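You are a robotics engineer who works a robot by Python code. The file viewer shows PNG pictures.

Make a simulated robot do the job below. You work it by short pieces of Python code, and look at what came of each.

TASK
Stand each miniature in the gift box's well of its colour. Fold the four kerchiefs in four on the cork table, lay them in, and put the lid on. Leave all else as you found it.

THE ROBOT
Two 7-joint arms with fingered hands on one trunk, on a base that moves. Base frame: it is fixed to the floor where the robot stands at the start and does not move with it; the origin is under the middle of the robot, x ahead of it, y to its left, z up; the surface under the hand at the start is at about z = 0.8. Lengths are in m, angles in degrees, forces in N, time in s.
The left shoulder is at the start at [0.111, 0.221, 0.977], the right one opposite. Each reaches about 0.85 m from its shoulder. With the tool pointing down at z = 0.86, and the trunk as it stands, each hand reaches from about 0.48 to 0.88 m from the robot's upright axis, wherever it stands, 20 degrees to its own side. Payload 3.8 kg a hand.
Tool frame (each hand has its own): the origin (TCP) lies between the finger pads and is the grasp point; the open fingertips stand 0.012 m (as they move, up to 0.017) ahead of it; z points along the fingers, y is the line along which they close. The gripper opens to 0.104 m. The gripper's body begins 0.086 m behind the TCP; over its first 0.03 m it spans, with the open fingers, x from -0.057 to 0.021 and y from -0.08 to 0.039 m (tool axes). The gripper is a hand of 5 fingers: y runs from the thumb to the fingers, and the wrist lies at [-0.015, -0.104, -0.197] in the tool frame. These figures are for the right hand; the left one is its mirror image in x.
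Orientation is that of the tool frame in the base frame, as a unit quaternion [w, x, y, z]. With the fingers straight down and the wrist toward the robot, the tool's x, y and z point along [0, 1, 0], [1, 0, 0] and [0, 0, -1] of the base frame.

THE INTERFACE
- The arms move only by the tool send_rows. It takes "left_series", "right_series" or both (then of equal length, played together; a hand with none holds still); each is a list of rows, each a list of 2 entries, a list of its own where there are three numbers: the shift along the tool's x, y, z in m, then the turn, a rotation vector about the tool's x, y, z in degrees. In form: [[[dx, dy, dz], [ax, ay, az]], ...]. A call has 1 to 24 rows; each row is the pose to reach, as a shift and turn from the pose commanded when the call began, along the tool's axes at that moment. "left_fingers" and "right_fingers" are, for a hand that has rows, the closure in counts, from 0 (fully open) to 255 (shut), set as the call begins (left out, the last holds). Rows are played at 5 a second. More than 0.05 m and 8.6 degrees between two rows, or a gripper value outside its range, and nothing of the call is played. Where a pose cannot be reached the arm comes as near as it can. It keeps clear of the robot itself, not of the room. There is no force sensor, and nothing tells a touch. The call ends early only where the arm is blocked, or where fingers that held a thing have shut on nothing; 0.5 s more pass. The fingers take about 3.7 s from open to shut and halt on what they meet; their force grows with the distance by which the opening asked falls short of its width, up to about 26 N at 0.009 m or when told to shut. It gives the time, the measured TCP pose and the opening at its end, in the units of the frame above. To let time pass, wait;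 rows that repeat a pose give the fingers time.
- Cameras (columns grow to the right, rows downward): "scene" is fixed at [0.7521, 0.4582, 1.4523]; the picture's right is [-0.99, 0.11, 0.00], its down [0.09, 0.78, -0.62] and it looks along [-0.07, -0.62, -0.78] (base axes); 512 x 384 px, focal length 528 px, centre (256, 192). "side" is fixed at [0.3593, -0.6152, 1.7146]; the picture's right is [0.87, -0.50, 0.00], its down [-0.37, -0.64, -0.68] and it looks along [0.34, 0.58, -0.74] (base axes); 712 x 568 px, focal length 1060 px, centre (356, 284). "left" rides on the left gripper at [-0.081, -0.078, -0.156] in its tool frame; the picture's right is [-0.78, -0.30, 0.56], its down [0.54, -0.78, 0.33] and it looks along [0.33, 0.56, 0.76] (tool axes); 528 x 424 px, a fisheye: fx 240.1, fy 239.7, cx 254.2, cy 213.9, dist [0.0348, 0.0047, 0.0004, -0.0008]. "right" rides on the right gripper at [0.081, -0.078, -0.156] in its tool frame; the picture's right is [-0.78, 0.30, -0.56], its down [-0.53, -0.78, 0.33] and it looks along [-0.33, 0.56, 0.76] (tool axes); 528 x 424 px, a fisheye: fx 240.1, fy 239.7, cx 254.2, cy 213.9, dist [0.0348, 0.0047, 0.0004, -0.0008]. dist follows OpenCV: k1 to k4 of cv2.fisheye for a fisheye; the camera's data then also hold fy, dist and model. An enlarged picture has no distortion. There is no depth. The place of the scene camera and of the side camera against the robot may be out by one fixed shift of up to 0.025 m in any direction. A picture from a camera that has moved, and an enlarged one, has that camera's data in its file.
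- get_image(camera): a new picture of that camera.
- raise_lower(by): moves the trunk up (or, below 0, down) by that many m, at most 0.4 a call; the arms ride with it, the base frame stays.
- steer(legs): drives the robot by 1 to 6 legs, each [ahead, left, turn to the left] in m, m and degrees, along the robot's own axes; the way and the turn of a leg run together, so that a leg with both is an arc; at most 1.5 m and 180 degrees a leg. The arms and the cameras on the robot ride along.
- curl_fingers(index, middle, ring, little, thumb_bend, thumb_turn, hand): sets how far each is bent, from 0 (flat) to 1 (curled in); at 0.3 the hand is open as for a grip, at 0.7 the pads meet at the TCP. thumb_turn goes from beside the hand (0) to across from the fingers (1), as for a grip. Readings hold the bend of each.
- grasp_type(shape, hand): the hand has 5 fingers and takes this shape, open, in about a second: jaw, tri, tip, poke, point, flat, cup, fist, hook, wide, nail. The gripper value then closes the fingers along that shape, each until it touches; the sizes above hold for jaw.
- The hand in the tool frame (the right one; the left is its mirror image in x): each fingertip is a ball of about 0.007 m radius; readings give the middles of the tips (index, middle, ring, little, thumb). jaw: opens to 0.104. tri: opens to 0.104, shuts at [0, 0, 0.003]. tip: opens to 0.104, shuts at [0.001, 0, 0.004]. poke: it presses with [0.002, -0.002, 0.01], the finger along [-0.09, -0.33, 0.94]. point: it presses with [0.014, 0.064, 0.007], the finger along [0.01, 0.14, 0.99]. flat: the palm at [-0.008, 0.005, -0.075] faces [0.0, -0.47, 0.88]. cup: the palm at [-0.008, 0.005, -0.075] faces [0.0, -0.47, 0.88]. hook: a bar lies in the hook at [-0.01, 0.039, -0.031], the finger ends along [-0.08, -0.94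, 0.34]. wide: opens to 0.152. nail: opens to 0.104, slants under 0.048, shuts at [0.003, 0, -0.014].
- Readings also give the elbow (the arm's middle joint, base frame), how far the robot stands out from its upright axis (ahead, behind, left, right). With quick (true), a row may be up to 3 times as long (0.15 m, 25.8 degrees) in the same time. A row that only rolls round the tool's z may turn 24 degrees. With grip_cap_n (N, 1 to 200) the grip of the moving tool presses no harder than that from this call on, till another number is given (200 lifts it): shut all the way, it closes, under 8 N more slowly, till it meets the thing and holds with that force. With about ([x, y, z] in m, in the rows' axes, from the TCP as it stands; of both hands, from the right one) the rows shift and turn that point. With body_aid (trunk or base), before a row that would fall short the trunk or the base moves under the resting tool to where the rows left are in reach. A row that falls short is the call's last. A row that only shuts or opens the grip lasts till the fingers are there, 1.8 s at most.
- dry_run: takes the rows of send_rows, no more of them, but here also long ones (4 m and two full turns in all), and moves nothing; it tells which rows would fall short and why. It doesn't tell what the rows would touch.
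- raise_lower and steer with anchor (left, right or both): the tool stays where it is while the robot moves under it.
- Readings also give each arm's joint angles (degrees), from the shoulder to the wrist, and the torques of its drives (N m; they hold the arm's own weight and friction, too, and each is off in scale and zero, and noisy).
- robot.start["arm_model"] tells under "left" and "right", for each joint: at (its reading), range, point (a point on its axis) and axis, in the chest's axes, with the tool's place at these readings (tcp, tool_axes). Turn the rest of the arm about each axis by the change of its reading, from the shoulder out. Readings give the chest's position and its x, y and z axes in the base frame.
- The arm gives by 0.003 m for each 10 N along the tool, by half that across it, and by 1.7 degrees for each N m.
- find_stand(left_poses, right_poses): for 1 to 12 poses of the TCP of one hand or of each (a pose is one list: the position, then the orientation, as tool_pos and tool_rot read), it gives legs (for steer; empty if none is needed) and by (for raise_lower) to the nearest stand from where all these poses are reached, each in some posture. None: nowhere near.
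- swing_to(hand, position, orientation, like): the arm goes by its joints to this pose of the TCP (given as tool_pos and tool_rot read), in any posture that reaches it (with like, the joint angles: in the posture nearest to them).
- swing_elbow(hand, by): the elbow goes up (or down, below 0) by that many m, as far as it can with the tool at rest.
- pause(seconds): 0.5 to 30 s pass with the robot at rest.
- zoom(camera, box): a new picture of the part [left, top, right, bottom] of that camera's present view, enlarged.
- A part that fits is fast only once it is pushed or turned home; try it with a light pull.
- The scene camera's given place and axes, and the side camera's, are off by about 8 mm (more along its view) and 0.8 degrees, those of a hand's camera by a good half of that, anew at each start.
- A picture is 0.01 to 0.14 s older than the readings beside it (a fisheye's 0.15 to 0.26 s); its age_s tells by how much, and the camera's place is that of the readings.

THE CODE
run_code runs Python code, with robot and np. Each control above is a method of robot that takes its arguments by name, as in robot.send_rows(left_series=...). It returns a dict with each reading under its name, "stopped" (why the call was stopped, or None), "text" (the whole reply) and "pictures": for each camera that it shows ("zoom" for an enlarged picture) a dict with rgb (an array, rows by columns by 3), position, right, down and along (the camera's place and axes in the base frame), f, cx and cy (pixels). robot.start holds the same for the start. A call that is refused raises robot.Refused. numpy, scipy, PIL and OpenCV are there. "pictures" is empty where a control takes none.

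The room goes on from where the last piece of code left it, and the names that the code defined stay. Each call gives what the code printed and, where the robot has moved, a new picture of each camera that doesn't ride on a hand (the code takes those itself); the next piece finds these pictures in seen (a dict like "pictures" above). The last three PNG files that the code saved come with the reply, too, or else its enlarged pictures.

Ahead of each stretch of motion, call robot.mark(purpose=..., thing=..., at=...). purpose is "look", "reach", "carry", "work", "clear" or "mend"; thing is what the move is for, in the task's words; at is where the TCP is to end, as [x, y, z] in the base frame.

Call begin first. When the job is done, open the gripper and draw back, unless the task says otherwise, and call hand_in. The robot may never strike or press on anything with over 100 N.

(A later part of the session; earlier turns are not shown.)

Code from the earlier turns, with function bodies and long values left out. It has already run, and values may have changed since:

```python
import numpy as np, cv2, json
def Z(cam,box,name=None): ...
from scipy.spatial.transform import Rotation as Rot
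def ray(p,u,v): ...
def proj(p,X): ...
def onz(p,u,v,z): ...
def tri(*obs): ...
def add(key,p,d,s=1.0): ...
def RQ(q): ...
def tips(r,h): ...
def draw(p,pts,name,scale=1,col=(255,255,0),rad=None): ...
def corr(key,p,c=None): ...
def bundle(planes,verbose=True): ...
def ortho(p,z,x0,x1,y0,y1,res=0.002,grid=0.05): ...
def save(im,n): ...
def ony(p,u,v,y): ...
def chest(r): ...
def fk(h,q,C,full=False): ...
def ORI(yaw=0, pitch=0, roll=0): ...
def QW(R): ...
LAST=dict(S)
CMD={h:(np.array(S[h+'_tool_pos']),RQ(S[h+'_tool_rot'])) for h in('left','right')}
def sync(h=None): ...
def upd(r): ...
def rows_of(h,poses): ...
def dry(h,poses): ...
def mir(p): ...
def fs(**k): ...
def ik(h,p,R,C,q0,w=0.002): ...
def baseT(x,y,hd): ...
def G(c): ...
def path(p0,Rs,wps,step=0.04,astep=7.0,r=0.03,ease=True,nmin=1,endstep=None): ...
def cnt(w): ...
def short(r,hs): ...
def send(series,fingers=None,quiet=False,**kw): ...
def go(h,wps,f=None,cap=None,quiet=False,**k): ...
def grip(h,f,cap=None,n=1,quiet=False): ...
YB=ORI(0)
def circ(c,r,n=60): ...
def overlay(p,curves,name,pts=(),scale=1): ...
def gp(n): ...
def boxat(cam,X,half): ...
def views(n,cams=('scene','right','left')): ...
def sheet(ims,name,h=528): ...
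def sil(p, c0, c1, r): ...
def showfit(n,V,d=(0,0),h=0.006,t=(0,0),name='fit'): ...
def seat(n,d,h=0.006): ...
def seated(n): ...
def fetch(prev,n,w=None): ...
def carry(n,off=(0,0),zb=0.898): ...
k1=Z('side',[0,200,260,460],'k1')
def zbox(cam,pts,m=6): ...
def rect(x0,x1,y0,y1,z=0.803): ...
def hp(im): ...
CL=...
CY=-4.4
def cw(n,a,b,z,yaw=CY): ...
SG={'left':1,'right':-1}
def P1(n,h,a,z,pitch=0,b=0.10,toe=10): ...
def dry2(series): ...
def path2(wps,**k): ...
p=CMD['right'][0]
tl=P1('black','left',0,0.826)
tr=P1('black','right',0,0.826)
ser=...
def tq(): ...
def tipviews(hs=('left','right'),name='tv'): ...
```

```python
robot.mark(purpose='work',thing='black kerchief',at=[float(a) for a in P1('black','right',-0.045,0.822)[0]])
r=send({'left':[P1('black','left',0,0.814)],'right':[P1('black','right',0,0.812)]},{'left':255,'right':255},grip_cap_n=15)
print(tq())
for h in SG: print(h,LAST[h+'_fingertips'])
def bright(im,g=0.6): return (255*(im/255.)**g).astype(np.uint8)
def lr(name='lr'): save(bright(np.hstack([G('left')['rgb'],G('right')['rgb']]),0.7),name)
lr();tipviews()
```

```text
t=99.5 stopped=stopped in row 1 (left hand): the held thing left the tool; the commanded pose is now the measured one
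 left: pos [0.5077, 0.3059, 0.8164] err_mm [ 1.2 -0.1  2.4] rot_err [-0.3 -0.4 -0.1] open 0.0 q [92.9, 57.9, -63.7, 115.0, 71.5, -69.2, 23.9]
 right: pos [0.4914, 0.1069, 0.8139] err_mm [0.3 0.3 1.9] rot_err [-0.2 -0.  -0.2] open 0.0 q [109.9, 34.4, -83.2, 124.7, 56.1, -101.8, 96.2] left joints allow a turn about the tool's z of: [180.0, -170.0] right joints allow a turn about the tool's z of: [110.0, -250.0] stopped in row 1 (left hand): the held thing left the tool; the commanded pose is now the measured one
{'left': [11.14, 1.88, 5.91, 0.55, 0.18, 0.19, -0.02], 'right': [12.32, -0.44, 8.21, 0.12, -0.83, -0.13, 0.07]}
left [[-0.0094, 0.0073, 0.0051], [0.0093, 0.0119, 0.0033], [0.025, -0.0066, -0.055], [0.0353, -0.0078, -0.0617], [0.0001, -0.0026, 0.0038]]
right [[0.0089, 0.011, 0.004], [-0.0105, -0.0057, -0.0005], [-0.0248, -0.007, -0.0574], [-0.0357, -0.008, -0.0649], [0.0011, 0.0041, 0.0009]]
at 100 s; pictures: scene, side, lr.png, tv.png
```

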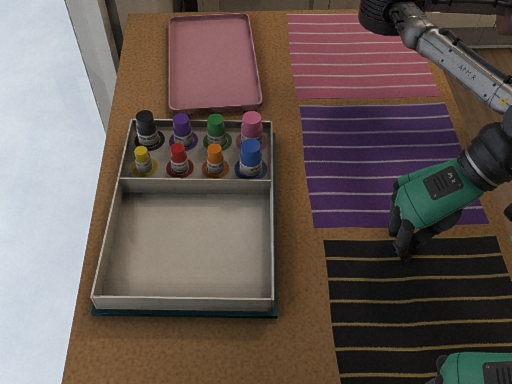

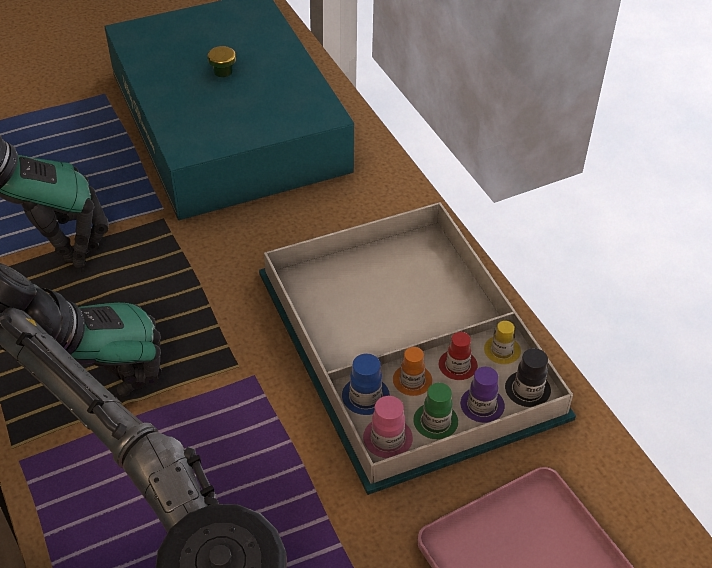

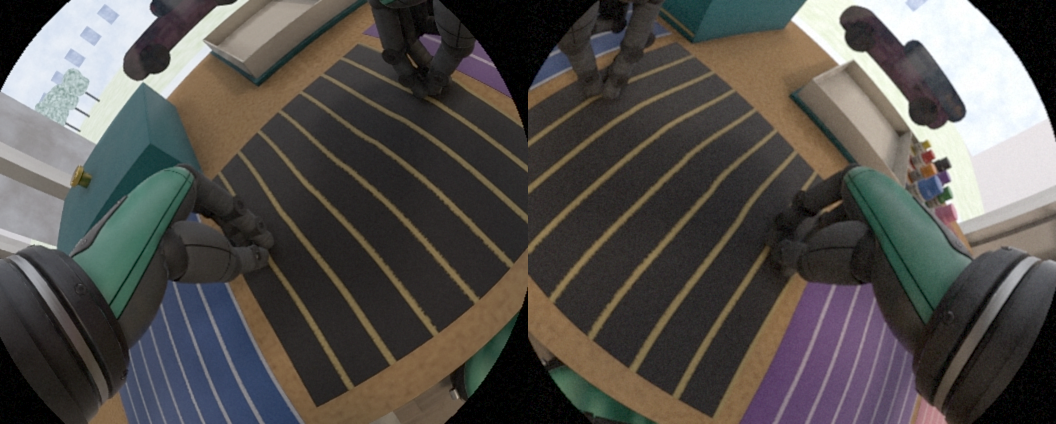

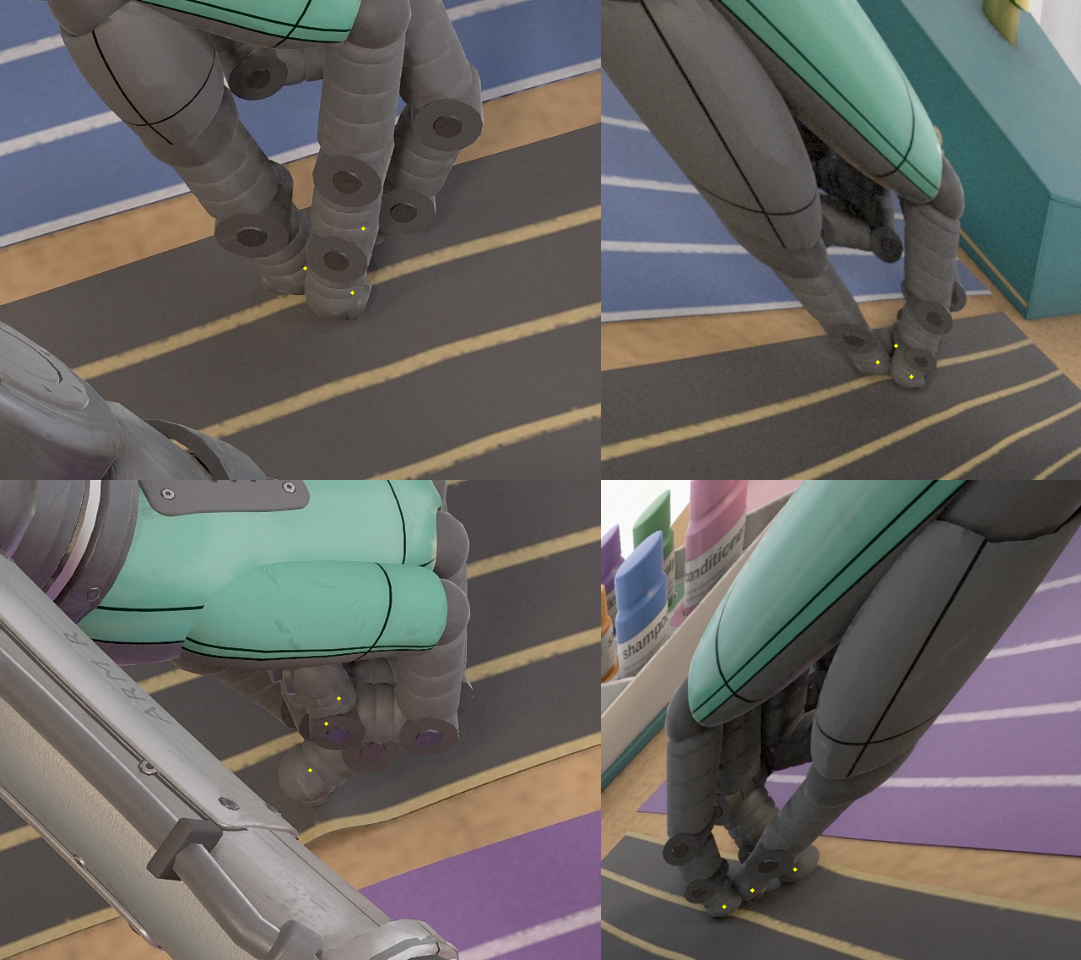

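```python
A=zbox('left',[cw('black',a,b,0.805) for a in(-0.13,0.13) for b in(-0.13,0.13)])
B=zbox('right',[cw('black',a,b,0.805) for a in(-0.13,0.13) for b in(-0.13,0.13)])
Sd=zbox('side',[cw('black',a,b,0.805) for a in(-0.13,0.13) for b in(-0.13,0.13)])
Sc=zbox('scene',[cw('black',a,b,0.805) for a in(-0.13,0.13) for b in(-0.13,0.13)])
reg=(0.34,0.66,0.05,0.36)
o=[bright(ortho(p,0.805,*reg,0.0006,0.05)) for p in (A,B,Sd,Sc)]
save(np.vstack([np.hstack(o[:2]),np.hstack(o[2:])]),'o1')
p=zbox('side',[cw('black',a,b,0.805) for a in(-0.04,0.08) for b in(-0.14,-0.10)]);save(bright(p['rgb']),'s1')
p=zbox('left',[cw('black',a,b,0.805) for a in(-0.05,0.07) for b in(0.0,0.10)]);save(bright(p['rgb'],0.5),'s2')
```

```text
at 100 s; pictures: o1.png, s1.png, s2.png
```

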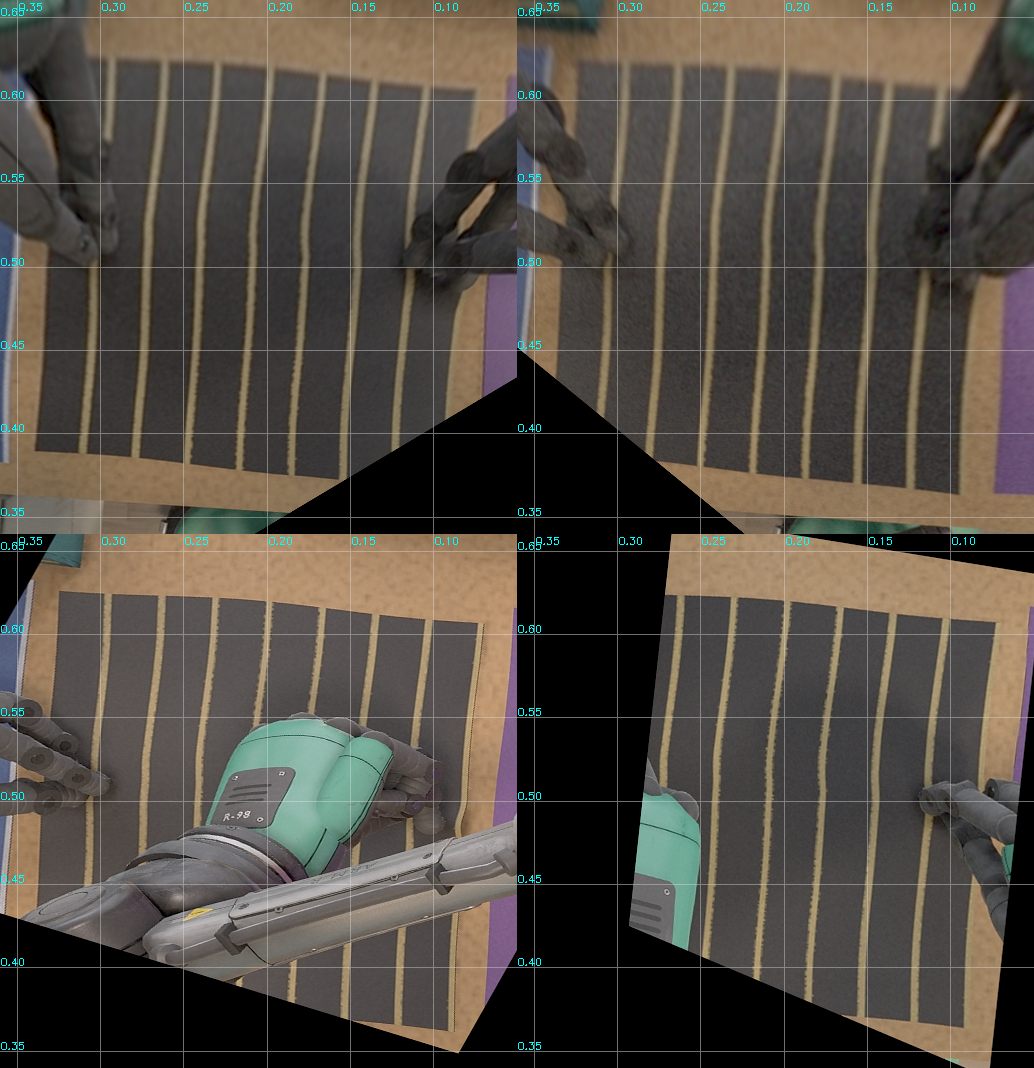

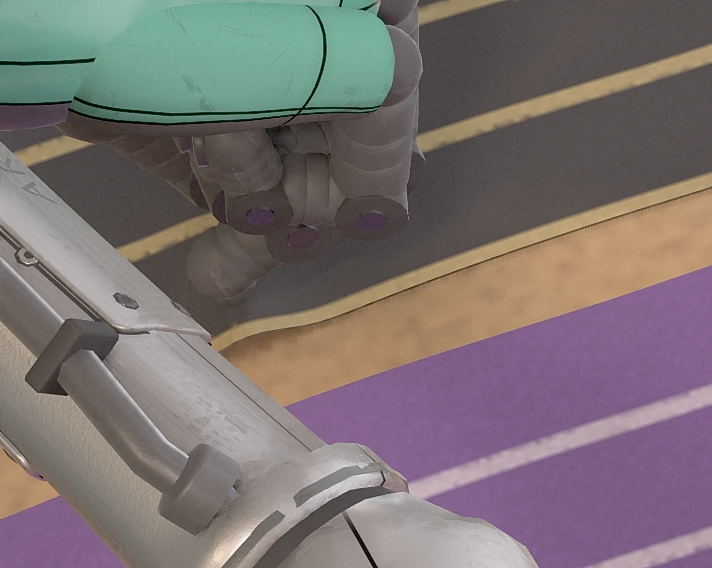

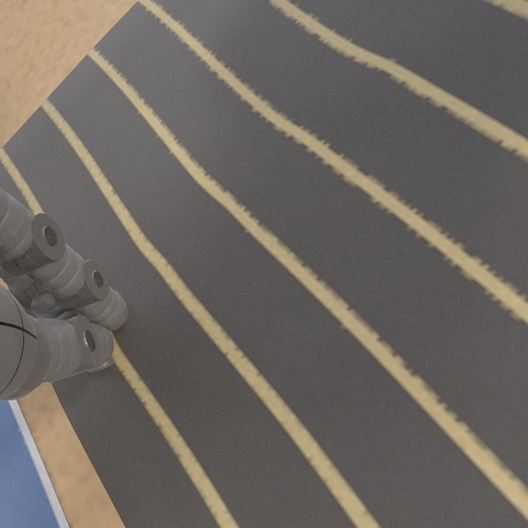

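```python
reg=(0.40,0.65,0.225,0.335)
Sd2=zbox('side',[cw('black',a,b,0.805) for a in(-0.1,0.13) for b in(0.02,0.13)],2)
a=ortho(corr('side',k1),0.805,*reg,0.0003,0);b=ortho(Sd2,0.805,*reg,0.0003,0)
save(bright(np.hstack([a,b])),'o1')
from scipy.ndimage import gaussian_filter1d as gf
def prof(im,y0):
    g=im[...,0].astype(float)-im[...,2]*0.8
    xs=np.arange(reg[1],reg[0],-0.0003)[:g.shape[0]];out=[];cen=[]
    for i,x in enumerate(xs):
        c=int((reg[3]-(y0+(0.55-x)*0.075))/0.0003);w=g[i,max(c-25,0):c+25];w=np.clip(w-np.median(w)-5,0,None)
        out.append(w.sum());cen.append((w*np.arange(len(w))).sum()/max(w.sum(),1))
    out=np.array(out);return xs,gf(out,1)-gf(out,12),np.array(cen)
for y0 in (0.238,0.269):
    xs,pa,ca=prof(a,y0);_,pb,cb=prof(b,y0)
    res=[]
    for i in range(60,len(xs)-130,45):
        t=pa[i:i+70];sc=[np.corrcoef(t,pb[i+d:i+d+70])[0,1] for d in range(-55,56)]
        res.append((round(xs[i+35],3),round(-(np.argmax(sc)-55)*0.3,1),round(max(sc),2)))
    print([tuple(float(v) for v in x) for x in res])
```

```text
[(0.622, -7.5, 0.99), (0.608, -7.2, 0.96), (0.595, -7.2, 0.95), (0.581, -6.9, 0.94), (0.568, -6.9, 0.95), (0.554, -6.6, 0.92), (0.541, -5.7, 0.86), (0.527, -5.1, 0.86), (0.514, -4.2, 0.79), (0.5, -3.3, 0.5), (0.487, -6.6, 0.55), (0.473, 2.1, 0.5), (0.46, 5.1, 0.42), (0.446, 3.9, 0.55), (0.433, 2.7, 0.64)]
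[(0.622, -7.5, 0.99), (0.608, -7.5, 0.89), (0.595, -7.5, 0.92), (0.581, -7.2, 0.94), (0.568, -7.2, 0.97), (0.554, -7.2, 0.97), (0.541, -6.9, 0.85), (0.527, -6.0, 0.7), (0.514, -4.8, 0.72), (0.5, -3.9, 0.71), (0.487, -1.8, 0.64), (0.473, -13.5, 0.5), (0.46, -15.0, 0.78), (0.446, 11.4, 0.43), (0.433, 11.4, 0.46)]
at 100 s; pictures: o1.png
```

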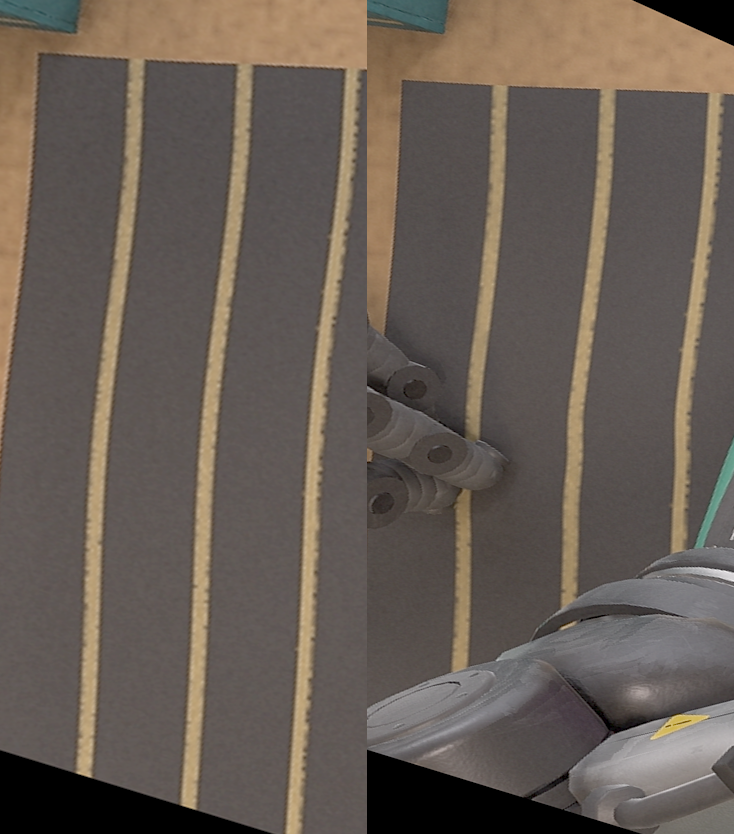

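```python
robot.mark(purpose='mend',thing='black kerchief',at=[float(a) for a in P1('black','right',0,0.812)[0]])
r=send({h:[P1('black',h,0,z) for z in (0.821,0.824)] for h in SG})
def blackview(n='black',name='o1',reg=None,cams=('left','right','side','scene'),res=0.0006):
    c=CL[n];reg=reg or (c[0]-0.16,c[0]+0.16,c[1]-0.155,c[1]+0.155)
    o=[]
    for cam in cams:
        try:
            p=zbox(cam,rect(reg[0]+0.01,reg[1]-0.01,reg[2]+0.01,reg[3]-0.01,0.805));o.append(bright(ortho(p,0.805,*reg,res,0.05)))
        except Exception as e: print(cam,str(e)[:80])
    if len(o)%2: o.append(o[0]*0)
    save(np.vstack([np.hstack(o[i:i+2]) for i in range(0,len(o),2)]),name)
r=send({h:[P1('black',h,0,0.824-0.0004*i,1.0*i/12) for i in range(1,13)] for h in SG},{'left':0,'right':0})
for h in SG: print(h,LAST[h+'_fingertips'])
blackview()
```

```text
t=101.5 stopped=None
 left: pos [0.5063, 0.3063, 0.8229] err_mm [-0.2  0.3 -1.1] rot_err [-0.3  0.2 -0.1] open 0.0 q [93.7, 57.6, -63.3, 114.7, 72.5, -70.6, 23.6]
 right: pos [0.4909, 0.1064, 0.8232] err_mm [-0.2 -0.2 -0.8] rot_err [-0.2 -0.  -0.2] open 0.0012 q [110.6, 34.4, -82.1, 124.6, 57.2, -102.6, 95.8] left joints allow a turn about the tool's z of: [180.0, -170.0] right joints allow a turn about the tool's z of: [110.0, -250.0]
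t=104.1 stopped=None
 left: pos [0.5061, 0.3061, 0.8183] err_mm [-0.4  0.1 -0.9] rot_err [ 0.2  0.2 -0.1] open 0.0967 q [92.9, 58.2, -63.5, 115.7, 71.0, -69.4, 24.1]
 right: pos [0.4912, 0.1063, 0.8191] err_mm [ 0.1 -0.3 -0.1] rot_err [-0.3 -0.1 -0.2] open 0.0998 q [110.3, 34.3, -82.9, 125.2, 55.7, -102.7, 96.3] left joints allow a turn about the tool's z of: [180.0, -170.0] right joints allow a turn about the tool's z of: [110.0, -250.0]
left [[-0.0089, 0.0585, 0.0034], [0.0092, 0.0585, 0.0035], [0.0248, -0.0067, -0.0547], [0.0367, -0.0085, -0.0617], [-0.0001, -0.0604, 0.0001]]
right [[0.0095, 0.0594, 0.0025], [-0.009, 0.0585, 0.0046], [-0.0253, -0.0071, -0.0549], [-0.0365, -0.0073, -0.0621], [-0.0002, -0.0584, 0.001]]
at 106 s; pictures: scene, side, o1.png
```

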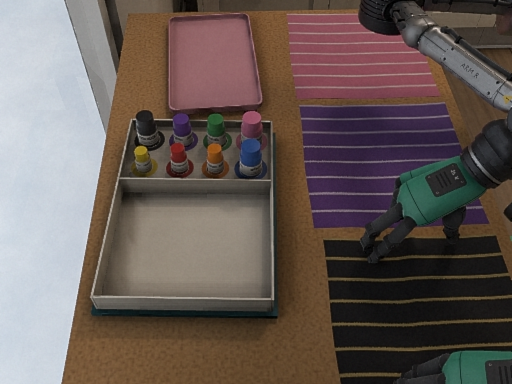

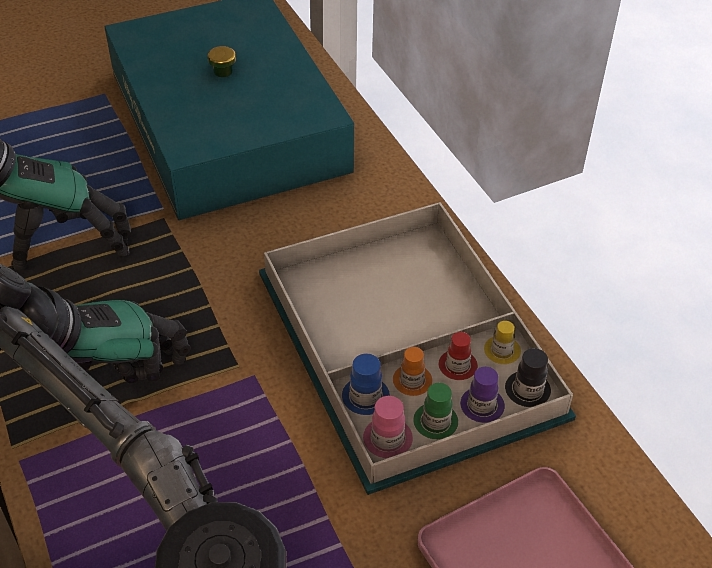

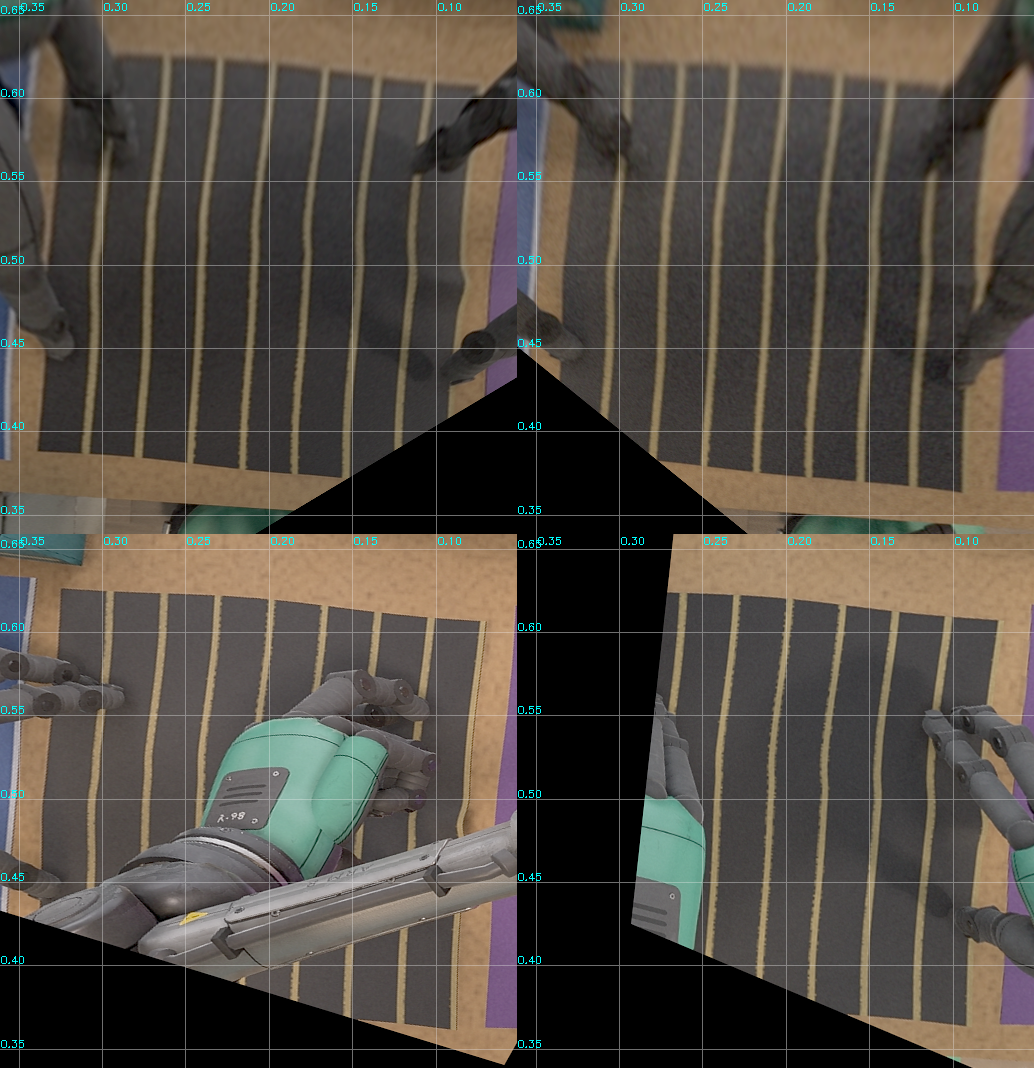

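```python
ZC={'left':0.8130,'right':0.8112}
r=send({h:[P1('black',h,0,ZC[h]+d,1.0) for d in (0.002,0)] for h in SG});print(tq())
for h in SG: print(h,tips(LAST,h)[[0,1,4]])
def edges(n='black',bs=(-0.08,0,0.08)):
    out={}
    for cam,sgn in (('side',1),('left',-1)):
        p=zbox(cam,[cw(n,sgn*a,b,0.805) for a in(0.05,0.14) for b in(-0.1,0.1)],2)
        res=[]
        for b in bs:
            aa=np.arange(0.14,0.03,-0.0003)
            uv=proj(p,np.array([[cw(n,sgn*a,b+db,0.805) for db in(-0.006,0,0.006)] for a in aa])).astype(np.float32)
            px=cv2.remap(np.ascontiguousarray(p['rgb']),uv[...,0],uv[...,1],cv2.INTER_LINEAR).astype(float).mean(1)
            ref=px[:10].mean(0);d=np.linalg.norm(px-ref,axis=1);i=np.argmax(d>35)
            res.append(round(float(sgn*aa[i]*1000),1))
        out[cam]=res
    return out
print(edges())
r=send({h:[CMD[h]] for h in SG},{'left':cnt(0.078),'right':cnt(0.078)},grip_cap_n=6);print(tq())
for h in SG: print(h,tips(LAST,h)[[0,1,4]])
print(edges());lr()
```

```text
t=108.6 stopped=None
 left: pos [0.5055, 0.3064, 0.814] err_mm [-1.   0.4  1. ] rot_err [ 0.2 -0.2 -0.1] open 0.0967 q [92.1, 58.5, -63.6, 116.1, 70.2, -68.4, 24.2]
 right: pos [0.491, 0.1064, 0.8124] err_mm [-0.1 -0.2  1.2] rot_err [-0.2 -0.2 -0.2] open 0.0998 q [109.5, 34.3, -83.7, 125.2, 54.4, -102.2, 96.6] left joints allow a turn about the tool's z of: [180.0, -170.0] right joints allow a turn about the tool's z of: [110.0, -250.0]
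{'left': [10.06, 2.41, 5.34, 0.57, -0.17, 0.27, -0.01], 'right': [11.3, -0.37, 6.8, -0.04, -0.37, -0.13, 0.02]}
left [[0.56   0.2831 0.8117]
 [0.5661 0.3001 0.8112]
 [0.447  0.3215 0.8127]]
right [[0.5493 0.1215 0.811 ]
 [0.5502 0.103  0.809 ]
 [0.4329 0.1007 0.8103]]
{'side': [118.1, 121.1, 119.3], 'left': [-101.0, -121.4, -119.3]}
t=111.0 stopped=None
 left: pos [0.5051, 0.3059, 0.8151] err_mm [-1.4 -0.1  2.1] rot_err [ 0.3 -0.  -0.1] open 0.0733 q [92.4, 58.3, -63.6, 115.8, 70.5, -68.9, 24.1]
 right: pos [0.4894, 0.1067, 0.813] err_mm [-1.7  0.1  1.8] rot_err [-0.1  0.3 -0.1] open 0.0796 q [109.5, 34.3, -83.4, 125.1, 55.0, -102.2, 96.5] left joints allow a turn about the tool's z of: [180.0, -170.0] right joints allow a turn about the tool's z of: [110.0, -250.0]
{'left': [9.48, 2.18, 5.05, 0.46, -0.25, 0.37, 0.01], 'right': [10.76, 0.42, 6.12, -0.64, -0.74, -0.27, -0.01]}
left [[0.5431 0.2881 0.8097]
 [0.5507 0.3032 0.8112]
 [0.4632 0.3168 0.8122]]
right [[0.5282 0.1186 0.81  ]
 [0.5338 0.1027 0.8092]
 [0.4396 0.1007 0.8095]]
{'side': [108.8, 110.0, 106.4], 'left': [-104.3, -119.0, -116.6]}
at 111 s; pictures: scene, side, lr.png
```

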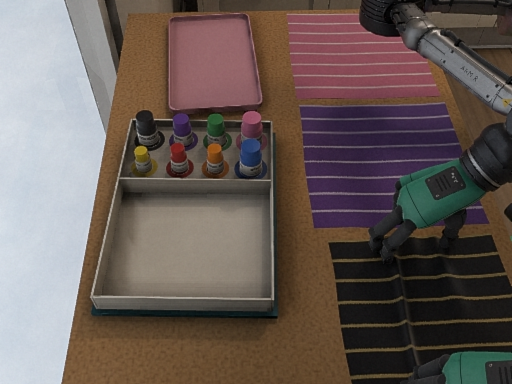

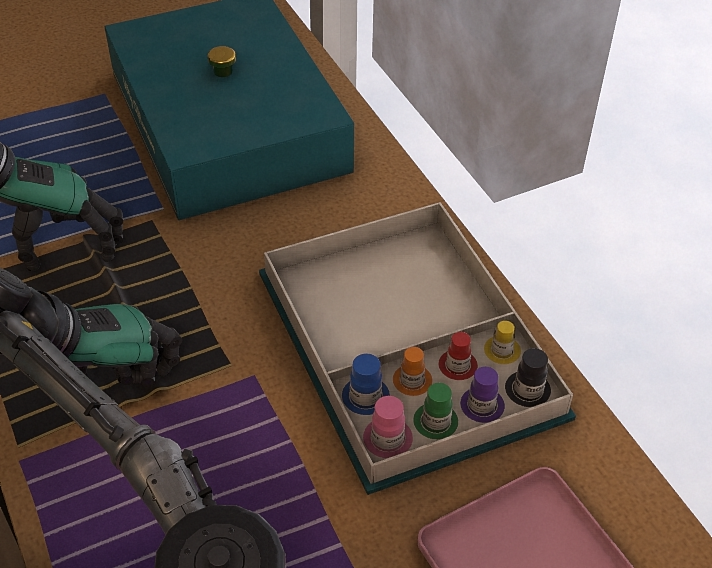

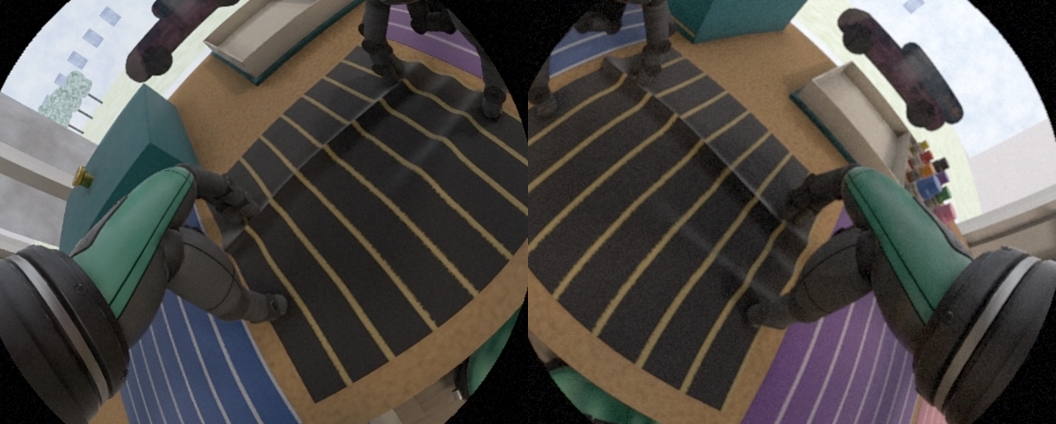

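```python
blackview()
p=zbox('left',[cw('black',a,b,0.81) for a in(-0.07,0.07) for b in(-0.13,-0.08)],2);save(bright(p['rgb'],0.5),'s1')
p=zbox('right',[cw('black',a,b,0.81) for a in(-0.07,0.07) for b in(0.13,0.08)],2);save(bright(p['rgb'],0.5),'s2')
for h in SG: print(LAST[h+'_fingertips'])
```

```text
[[-0.0077, 0.0412, 0.006], [0.0088, 0.0447, 0.0047], [0.0246, -0.0068, -0.0629], [0.0352, -0.0075, -0.0663], [0.0, -0.0433, 0.0022]]
[[0.0081, 0.0397, 0.0035], [-0.0082, 0.0438, 0.0044], [-0.025, -0.0067, -0.0603], [-0.0359, -0.0084, -0.0662], [-0.0012, -0.0502, 0.0029]]
at 111 s; pictures: o1.png, s1.png, s2.png
```

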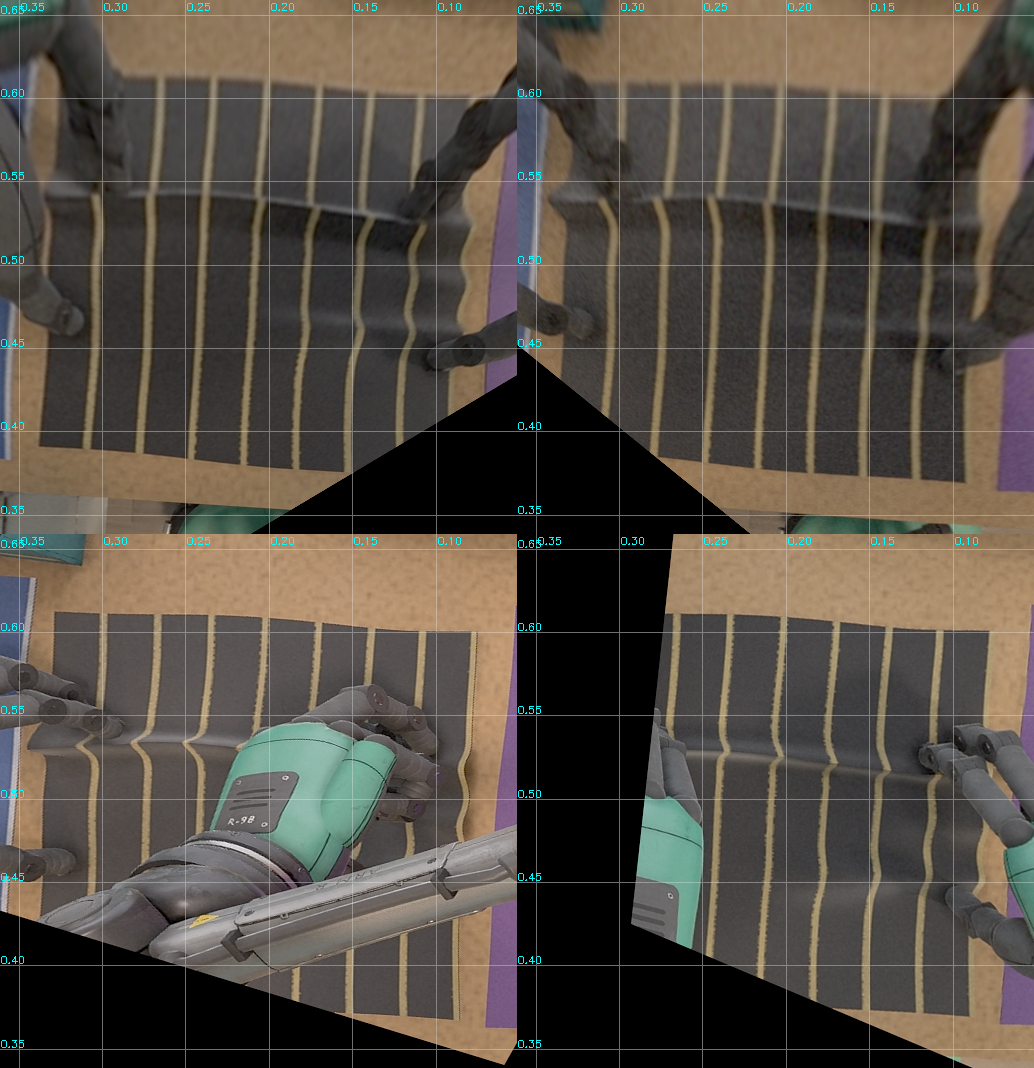

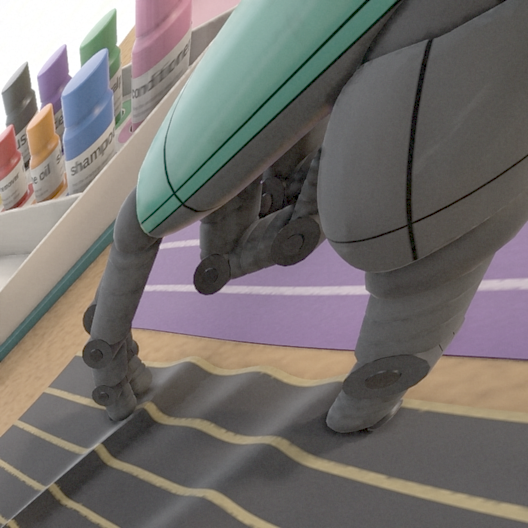

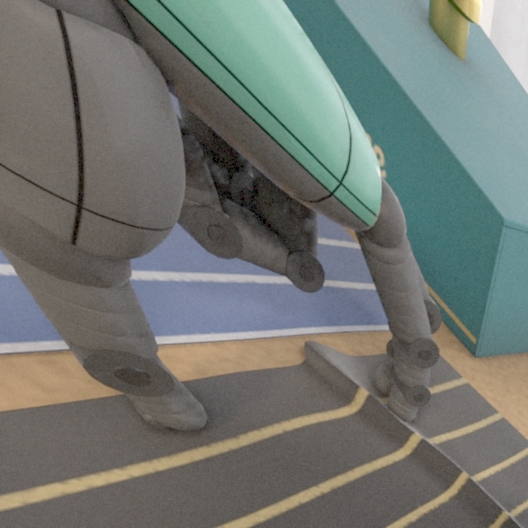

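```python
robot.mark(purpose='work',thing='black kerchief',at=[float(a) for a in P1('black','right',-0.045,0.822)[0]])
PI={'left':2.5,'right':1.3}
r=send({h:[P1('black',h,0,ZC[h]+0.0003,PI[h])]*6 for h in SG},{'left':cnt(0.045),'right':cnt(0.045)},grip_cap_n=6);print(tq())
for h in SG: print(h,tips(LAST,h)[[0,1,4]])
print(edges());lr();blackview()
```

```text
t=113.1 stopped=None
 left: pos [0.5033, 0.306, 0.8159] err_mm [-3.2 -0.   2.6] rot_err [ 0.   0.5 -0.1] open 0.048 q [91.8, 59.2, -63.3, 116.9, 70.1, -67.7, 24.5]
 right: pos [0.4883, 0.1066, 0.8136] err_mm [-2.8  0.   2.1] rot_err [-0.2  0.5 -0. ] open 0.0468 q [109.5, 34.3, -83.4, 125.2, 55.0, -102.2, 96.4] left joints allow a turn about the tool's z of: [180.0, -150.0] right joints allow a turn about the tool's z of: [110.0, -250.0]
{'left': [9.36, 1.61, 5.5, 0.22, -0.59, 1.1, -0.02], 'right': [11.14, 0.95, 6.3, -1.09, -1.2, -0.24, 0.07]}
left [[0.5284 0.2907 0.8126]
 [0.5343 0.3074 0.813 ]
 [0.4706 0.3153 0.8116]]
right [[0.5133 0.1168 0.8112]
 [0.5156 0.1017 0.8107]
 [0.4537 0.1037 0.8098]]
{'side': [96.2, 101.6, 101.0], 'left': [-114.5, -107.0, -104.6]}
at 114 s; pictures: scene, side, lr.png, o1.png
```

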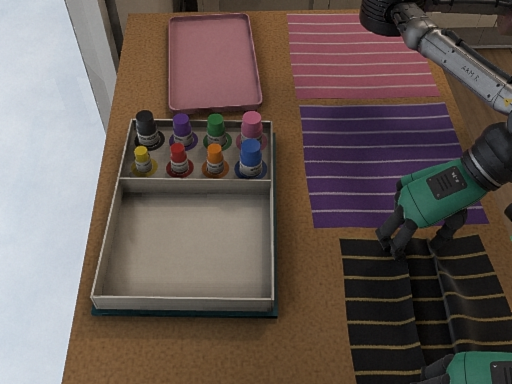

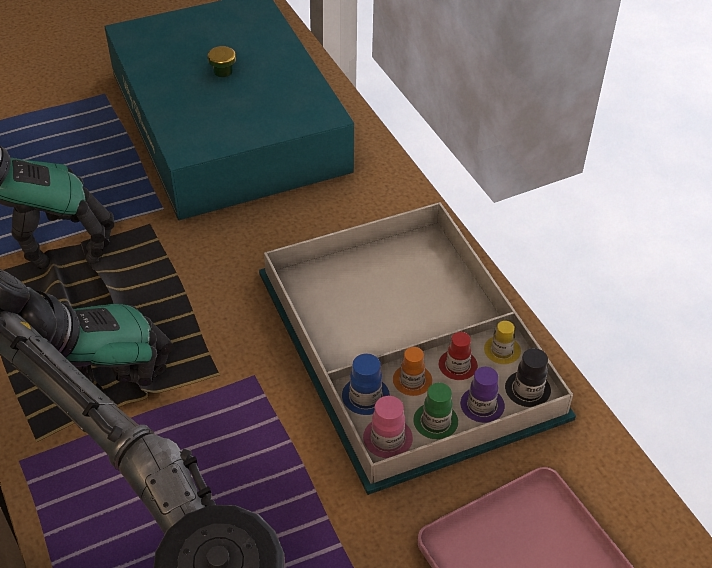

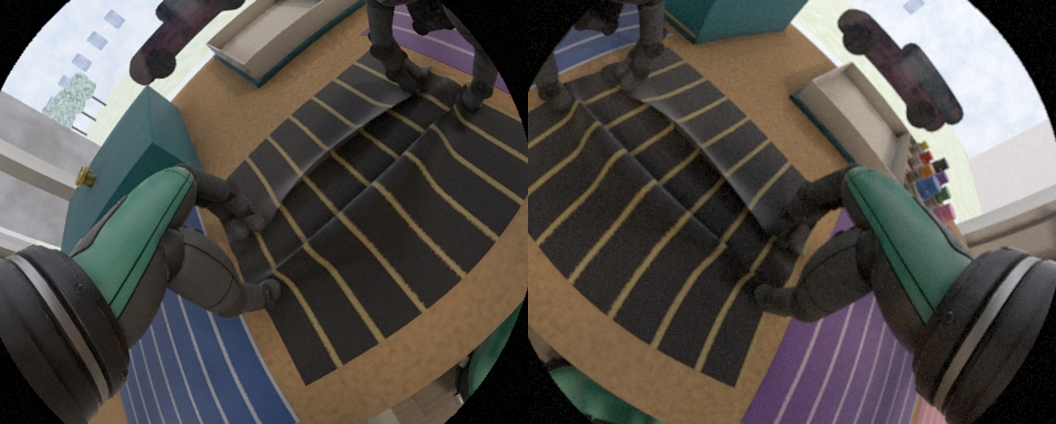

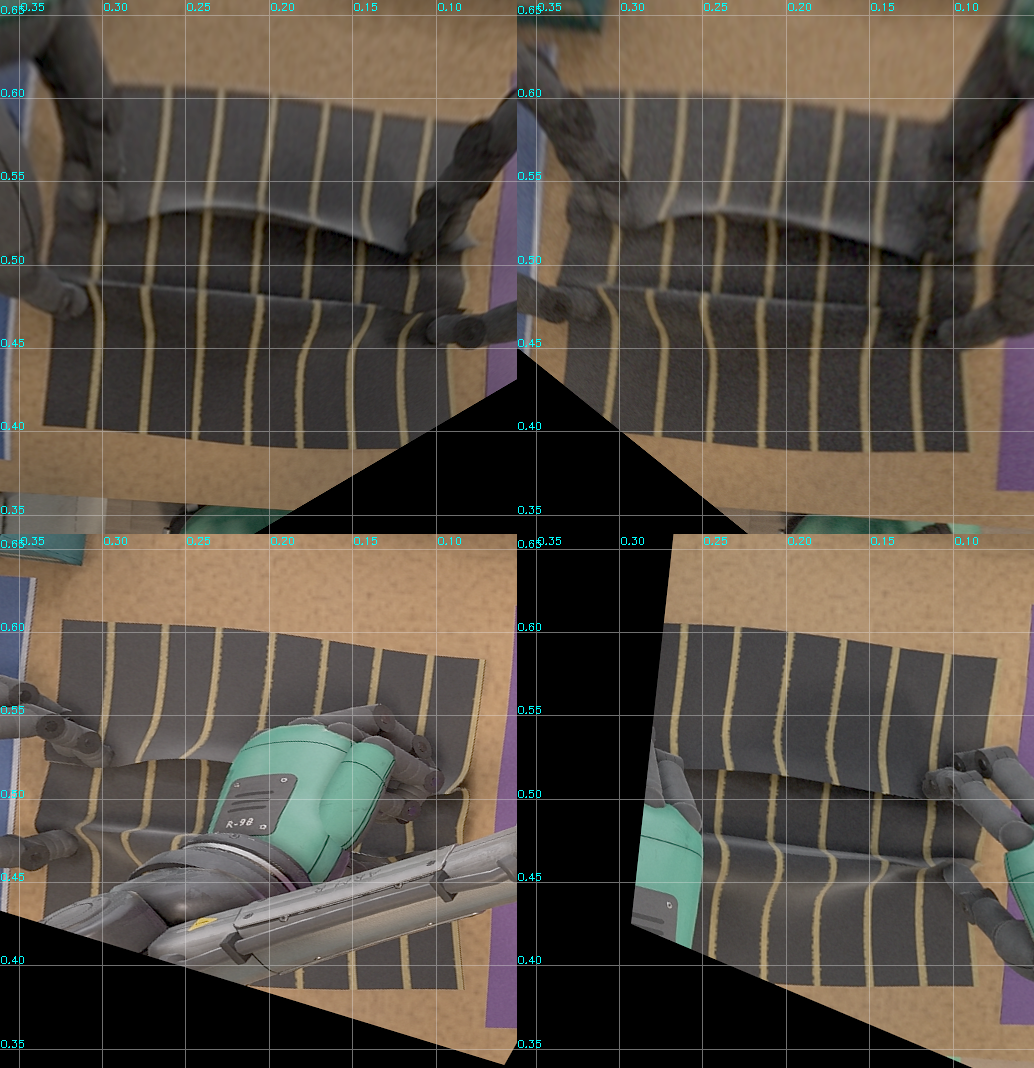

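```python
robot.mark(purpose='mend',thing='black kerchief',at=[float(a) for a in P1('black','right',0,0.812)[0]])
PE={'left':1.7,'right':1.0}
r=send({h:[P1('black',h,0,ZC[h]+0.0003-0.0005*i/10,PI[h]+(PE[h]-PI[h])*i/10) for i in range(1,11)] for h in SG},{'left':0,'right':0},grip_cap_n=6);print(tq())
for h in SG: print(h,tips(LAST,h)[[0,1,4]])
print(edges());blackview()
```

```text
t=115.8 stopped=None
 left: pos [0.5053, 0.3059, 0.8139] err_mm [-1.2 -0.1  1.1] rot_err [ 0.1 -0.1 -0.1] open 0.0987 q [91.7, 59.0, -63.4, 116.7, 69.9, -67.7, 24.4]
 right: pos [0.4902, 0.106, 0.8121] err_mm [-0.9 -0.6  1.1] rot_err [-0.2 -0.2 -0.1] open 0.0963 q [109.5, 34.3, -83.6, 125.4, 54.5, -102.2, 96.6] left joints allow a turn about the tool's z of: [180.0, -170.0] right joints allow a turn about the tool's z of: [110.0, -250.0]
{'left': [10.4, 1.51, 5.86, 0.57, -0.37, 0.58, -0.04], 'right': [11.83, 0.17, 7.59, -0.25, -0.66, -0.06, 0.05]}
left [[0.5592 0.2826 0.8125]
 [0.5658 0.2992 0.8115]
 [0.4474 0.3214 0.8112]]
right [[0.5484 0.1206 0.81  ]
 [0.5491 0.1031 0.8094]
 [0.4314 0.1003 0.8094]]
{'side': [122.0, 115.7, 105.2], 'left': [-102.8, -121.1, -127.4]}
at 118 s; pictures: scene, side, o1.png
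```

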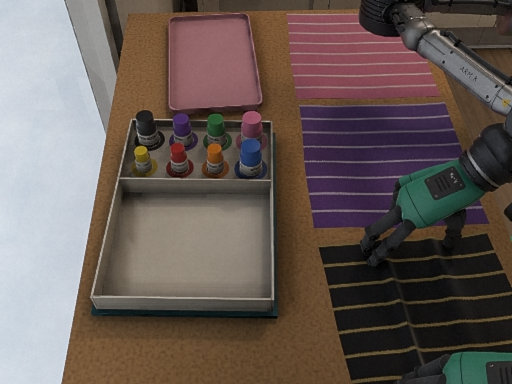

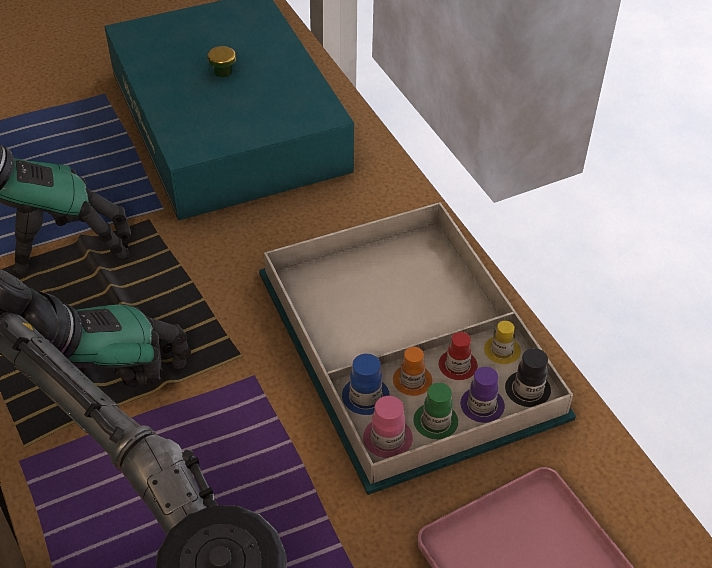

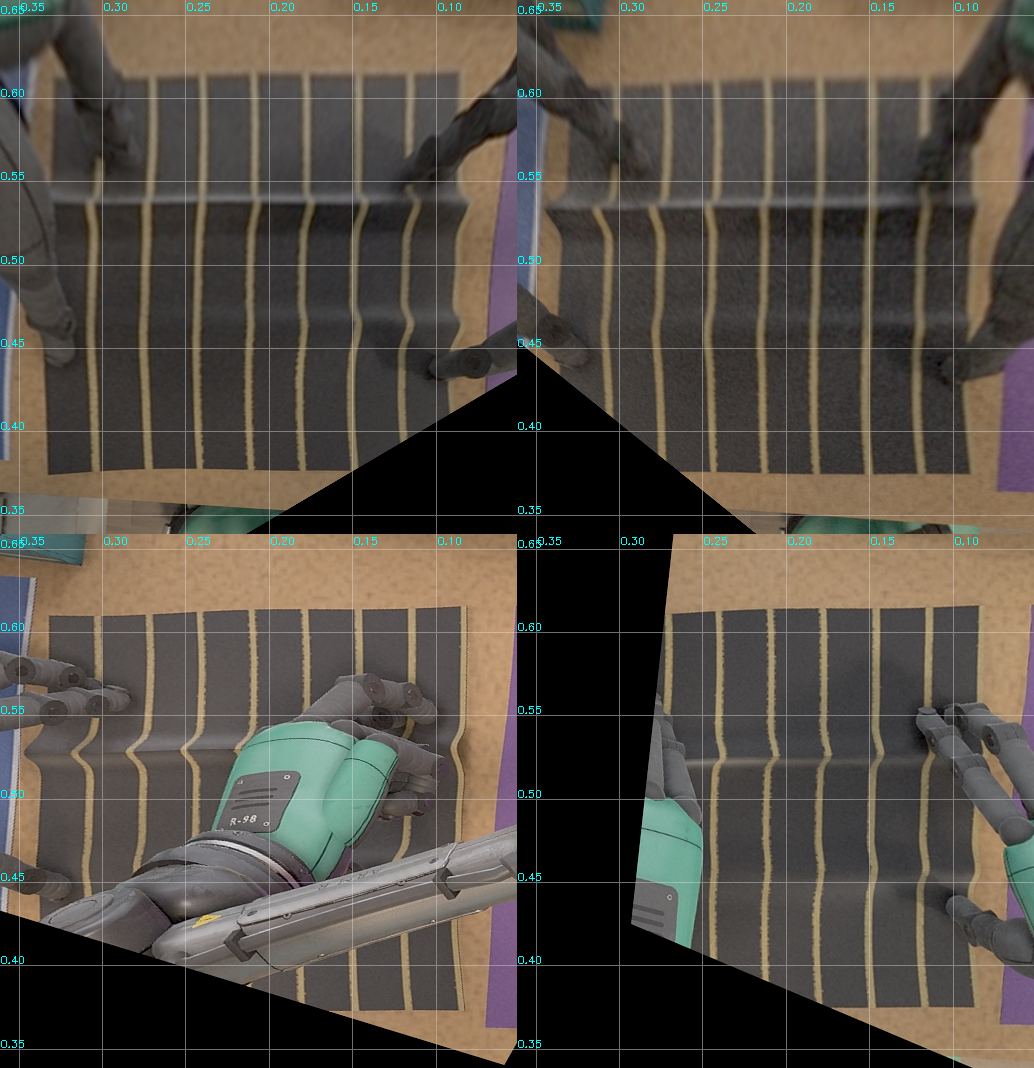

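```python
def P1(n,h,a,z,pitch=0,b=0.10,toe=10,yaw=None):
    yaw=YAW.get(n,CY) if yaw is None else yaw
    R=Rot.from_euler('z',yaw,degrees=True)*Rot.from_euler('y',-pitch,degrees=True)*ORI(-SG[h]*toe)
    return (cw(n,a,SG[h]*b,z,yaw),R)
YAW={'black':0.0};CL['black']=np.array([0.494,0.211])
PI={'left':2.5,'right':1.6}
send({h:[(CMD[h][0]+[0,0,d],CMD[h][1]) for d in (0.008,0.016)] for h in SG},quiet=True)
ser=path2({h:[P1('black',h,0,0.829,PI[h])] for h in SG},nmin=11,ease=False)
for h in SG: ser[h]+=[P1('black',h,0,ZC[h]+d,PI[h]) for d in (0.011,0.006,0.002,0.0003)]
send(ser,{h:cnt(0.032) for h in SG},grip_cap_n=20)
for h in SG: print(h,tips(LAST,h)[[0,1,4]])
print(tq())
```

```text
t=125.0 stopped=None
 left: pos [0.4932, 0.3107, 0.8161] err_mm [-0.8 -0.3  2.8] rot_err [-0.1  0.2  0. ] open 0.0328 q [90.8, 61.5, -62.5, 120.5, 67.1, -68.8, 30.6]
 right: pos [0.4933, 0.111, 0.8139] err_mm [-0.7  0.   2.4] rot_err [0.2 0.1 0.1] open 0.0328 q [109.9, 35.5, -83.7, 125.5, 54.1, -98.5, 92.2] left joints allow a turn about the tool's z of: [190.0, -160.0] right joints allow a turn about the tool's z of: [90.0, -250.0]
left [[0.5148 0.2978 0.8136]
 [0.5174 0.315  0.8139]
 [0.4709 0.315  0.8127]]
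right [[0.5142 0.1243 0.8108]
 [0.5172 0.1052 0.8101]
 [0.4707 0.107  0.8109]]
{'left': [8.98, 1.87, 4.66, 0.1, -0.08, 0.07, -0.1], 'right': [9.89, 0.25, 6.09, -0.2, -0.2, -0.11, -0.06]}
at 125 s; pictures: scene, side
```

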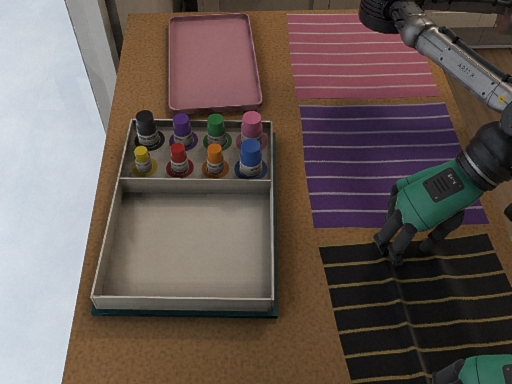

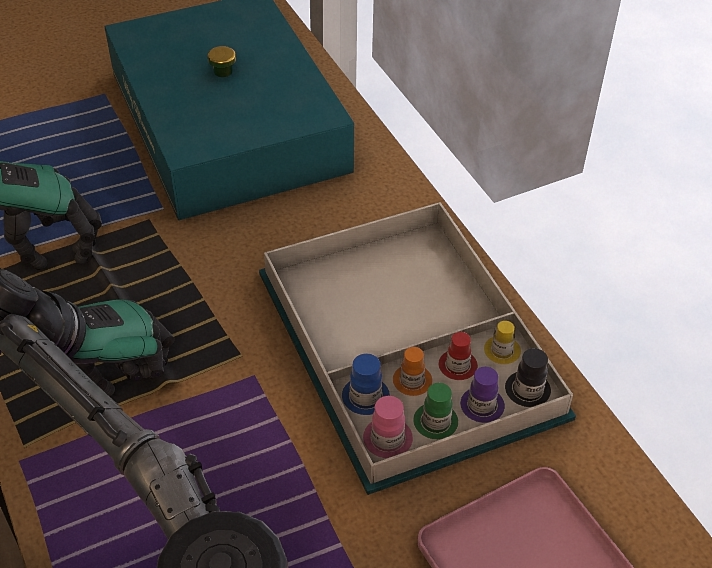

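```python
robot.mark(purpose='work',thing='black kerchief',at=[float(a) for a in P1('black','right',-0.045,0.822)[0]])
r=send({h:[P1('black',h,0,ZC[h]+(0.0008 if h=='left' else 0.0005),PI[h])] for h in SG},{h:255 for h in SG},grip_cap_n=6)
for h in SG: print(h,LAST[h+'_fingertips'])
def sideviews(name='sv'):
    ims=[]
    for h in SG:
        other='left' if h=='right' else 'right'
        c=np.array(LAST[h+'_tool_pos'])
        row=[]
        for cam in (other,h):
            p=zbox(cam,c+np.array([[0.045,0.02,0.02],[-0.045,-0.02,-0.02],[0.045,-0.02,-0.02],[-0.045,0.02,0.02]]),2)
            row.append(bright(p['rgb'],0.55))
        ims.append(np.hstack(row))
    save(np.vstack(ims),name)
lr();sideviews()
```

```text
t=127.1 stopped=None
 left: pos [0.4915, 0.3105, 0.8174] err_mm [-2.5 -0.5  3.6] rot_err [-0.1  0.3  0. ] open 0.0 q [91.0, 61.5, -62.4, 120.5, 67.5, -69.2, 30.6]
 right: pos [0.4919, 0.111, 0.8131] err_mm [-2.1  0.   1.4] rot_err [0.1 0.1 0.1] open 0.0 q [109.8, 35.5, -83.8, 125.6, 54.1, -98.6, 92.3] left joints allow a turn about the tool's z of: [190.0, -160.0] right joints allow a turn about the tool's z of: [90.0, -250.0]
left [[-0.0087, -0.0012, 0.0028], [0.0087, -0.0007, 0.0047], [0.0257, -0.0074, -0.0563], [0.0366, -0.008, -0.0619], [0.0, -0.013, 0.0049]]
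right [[0.0075, -0.0026, 0.0016], [-0.0095, -0.0019, 0.0031], [-0.0255, -0.0085, -0.0607], [-0.0355, -0.0081, -0.0656], [-0.0001, -0.0121, 0.002]]
at 129 s; pictures: scene, side, lr.png, sv.png
```

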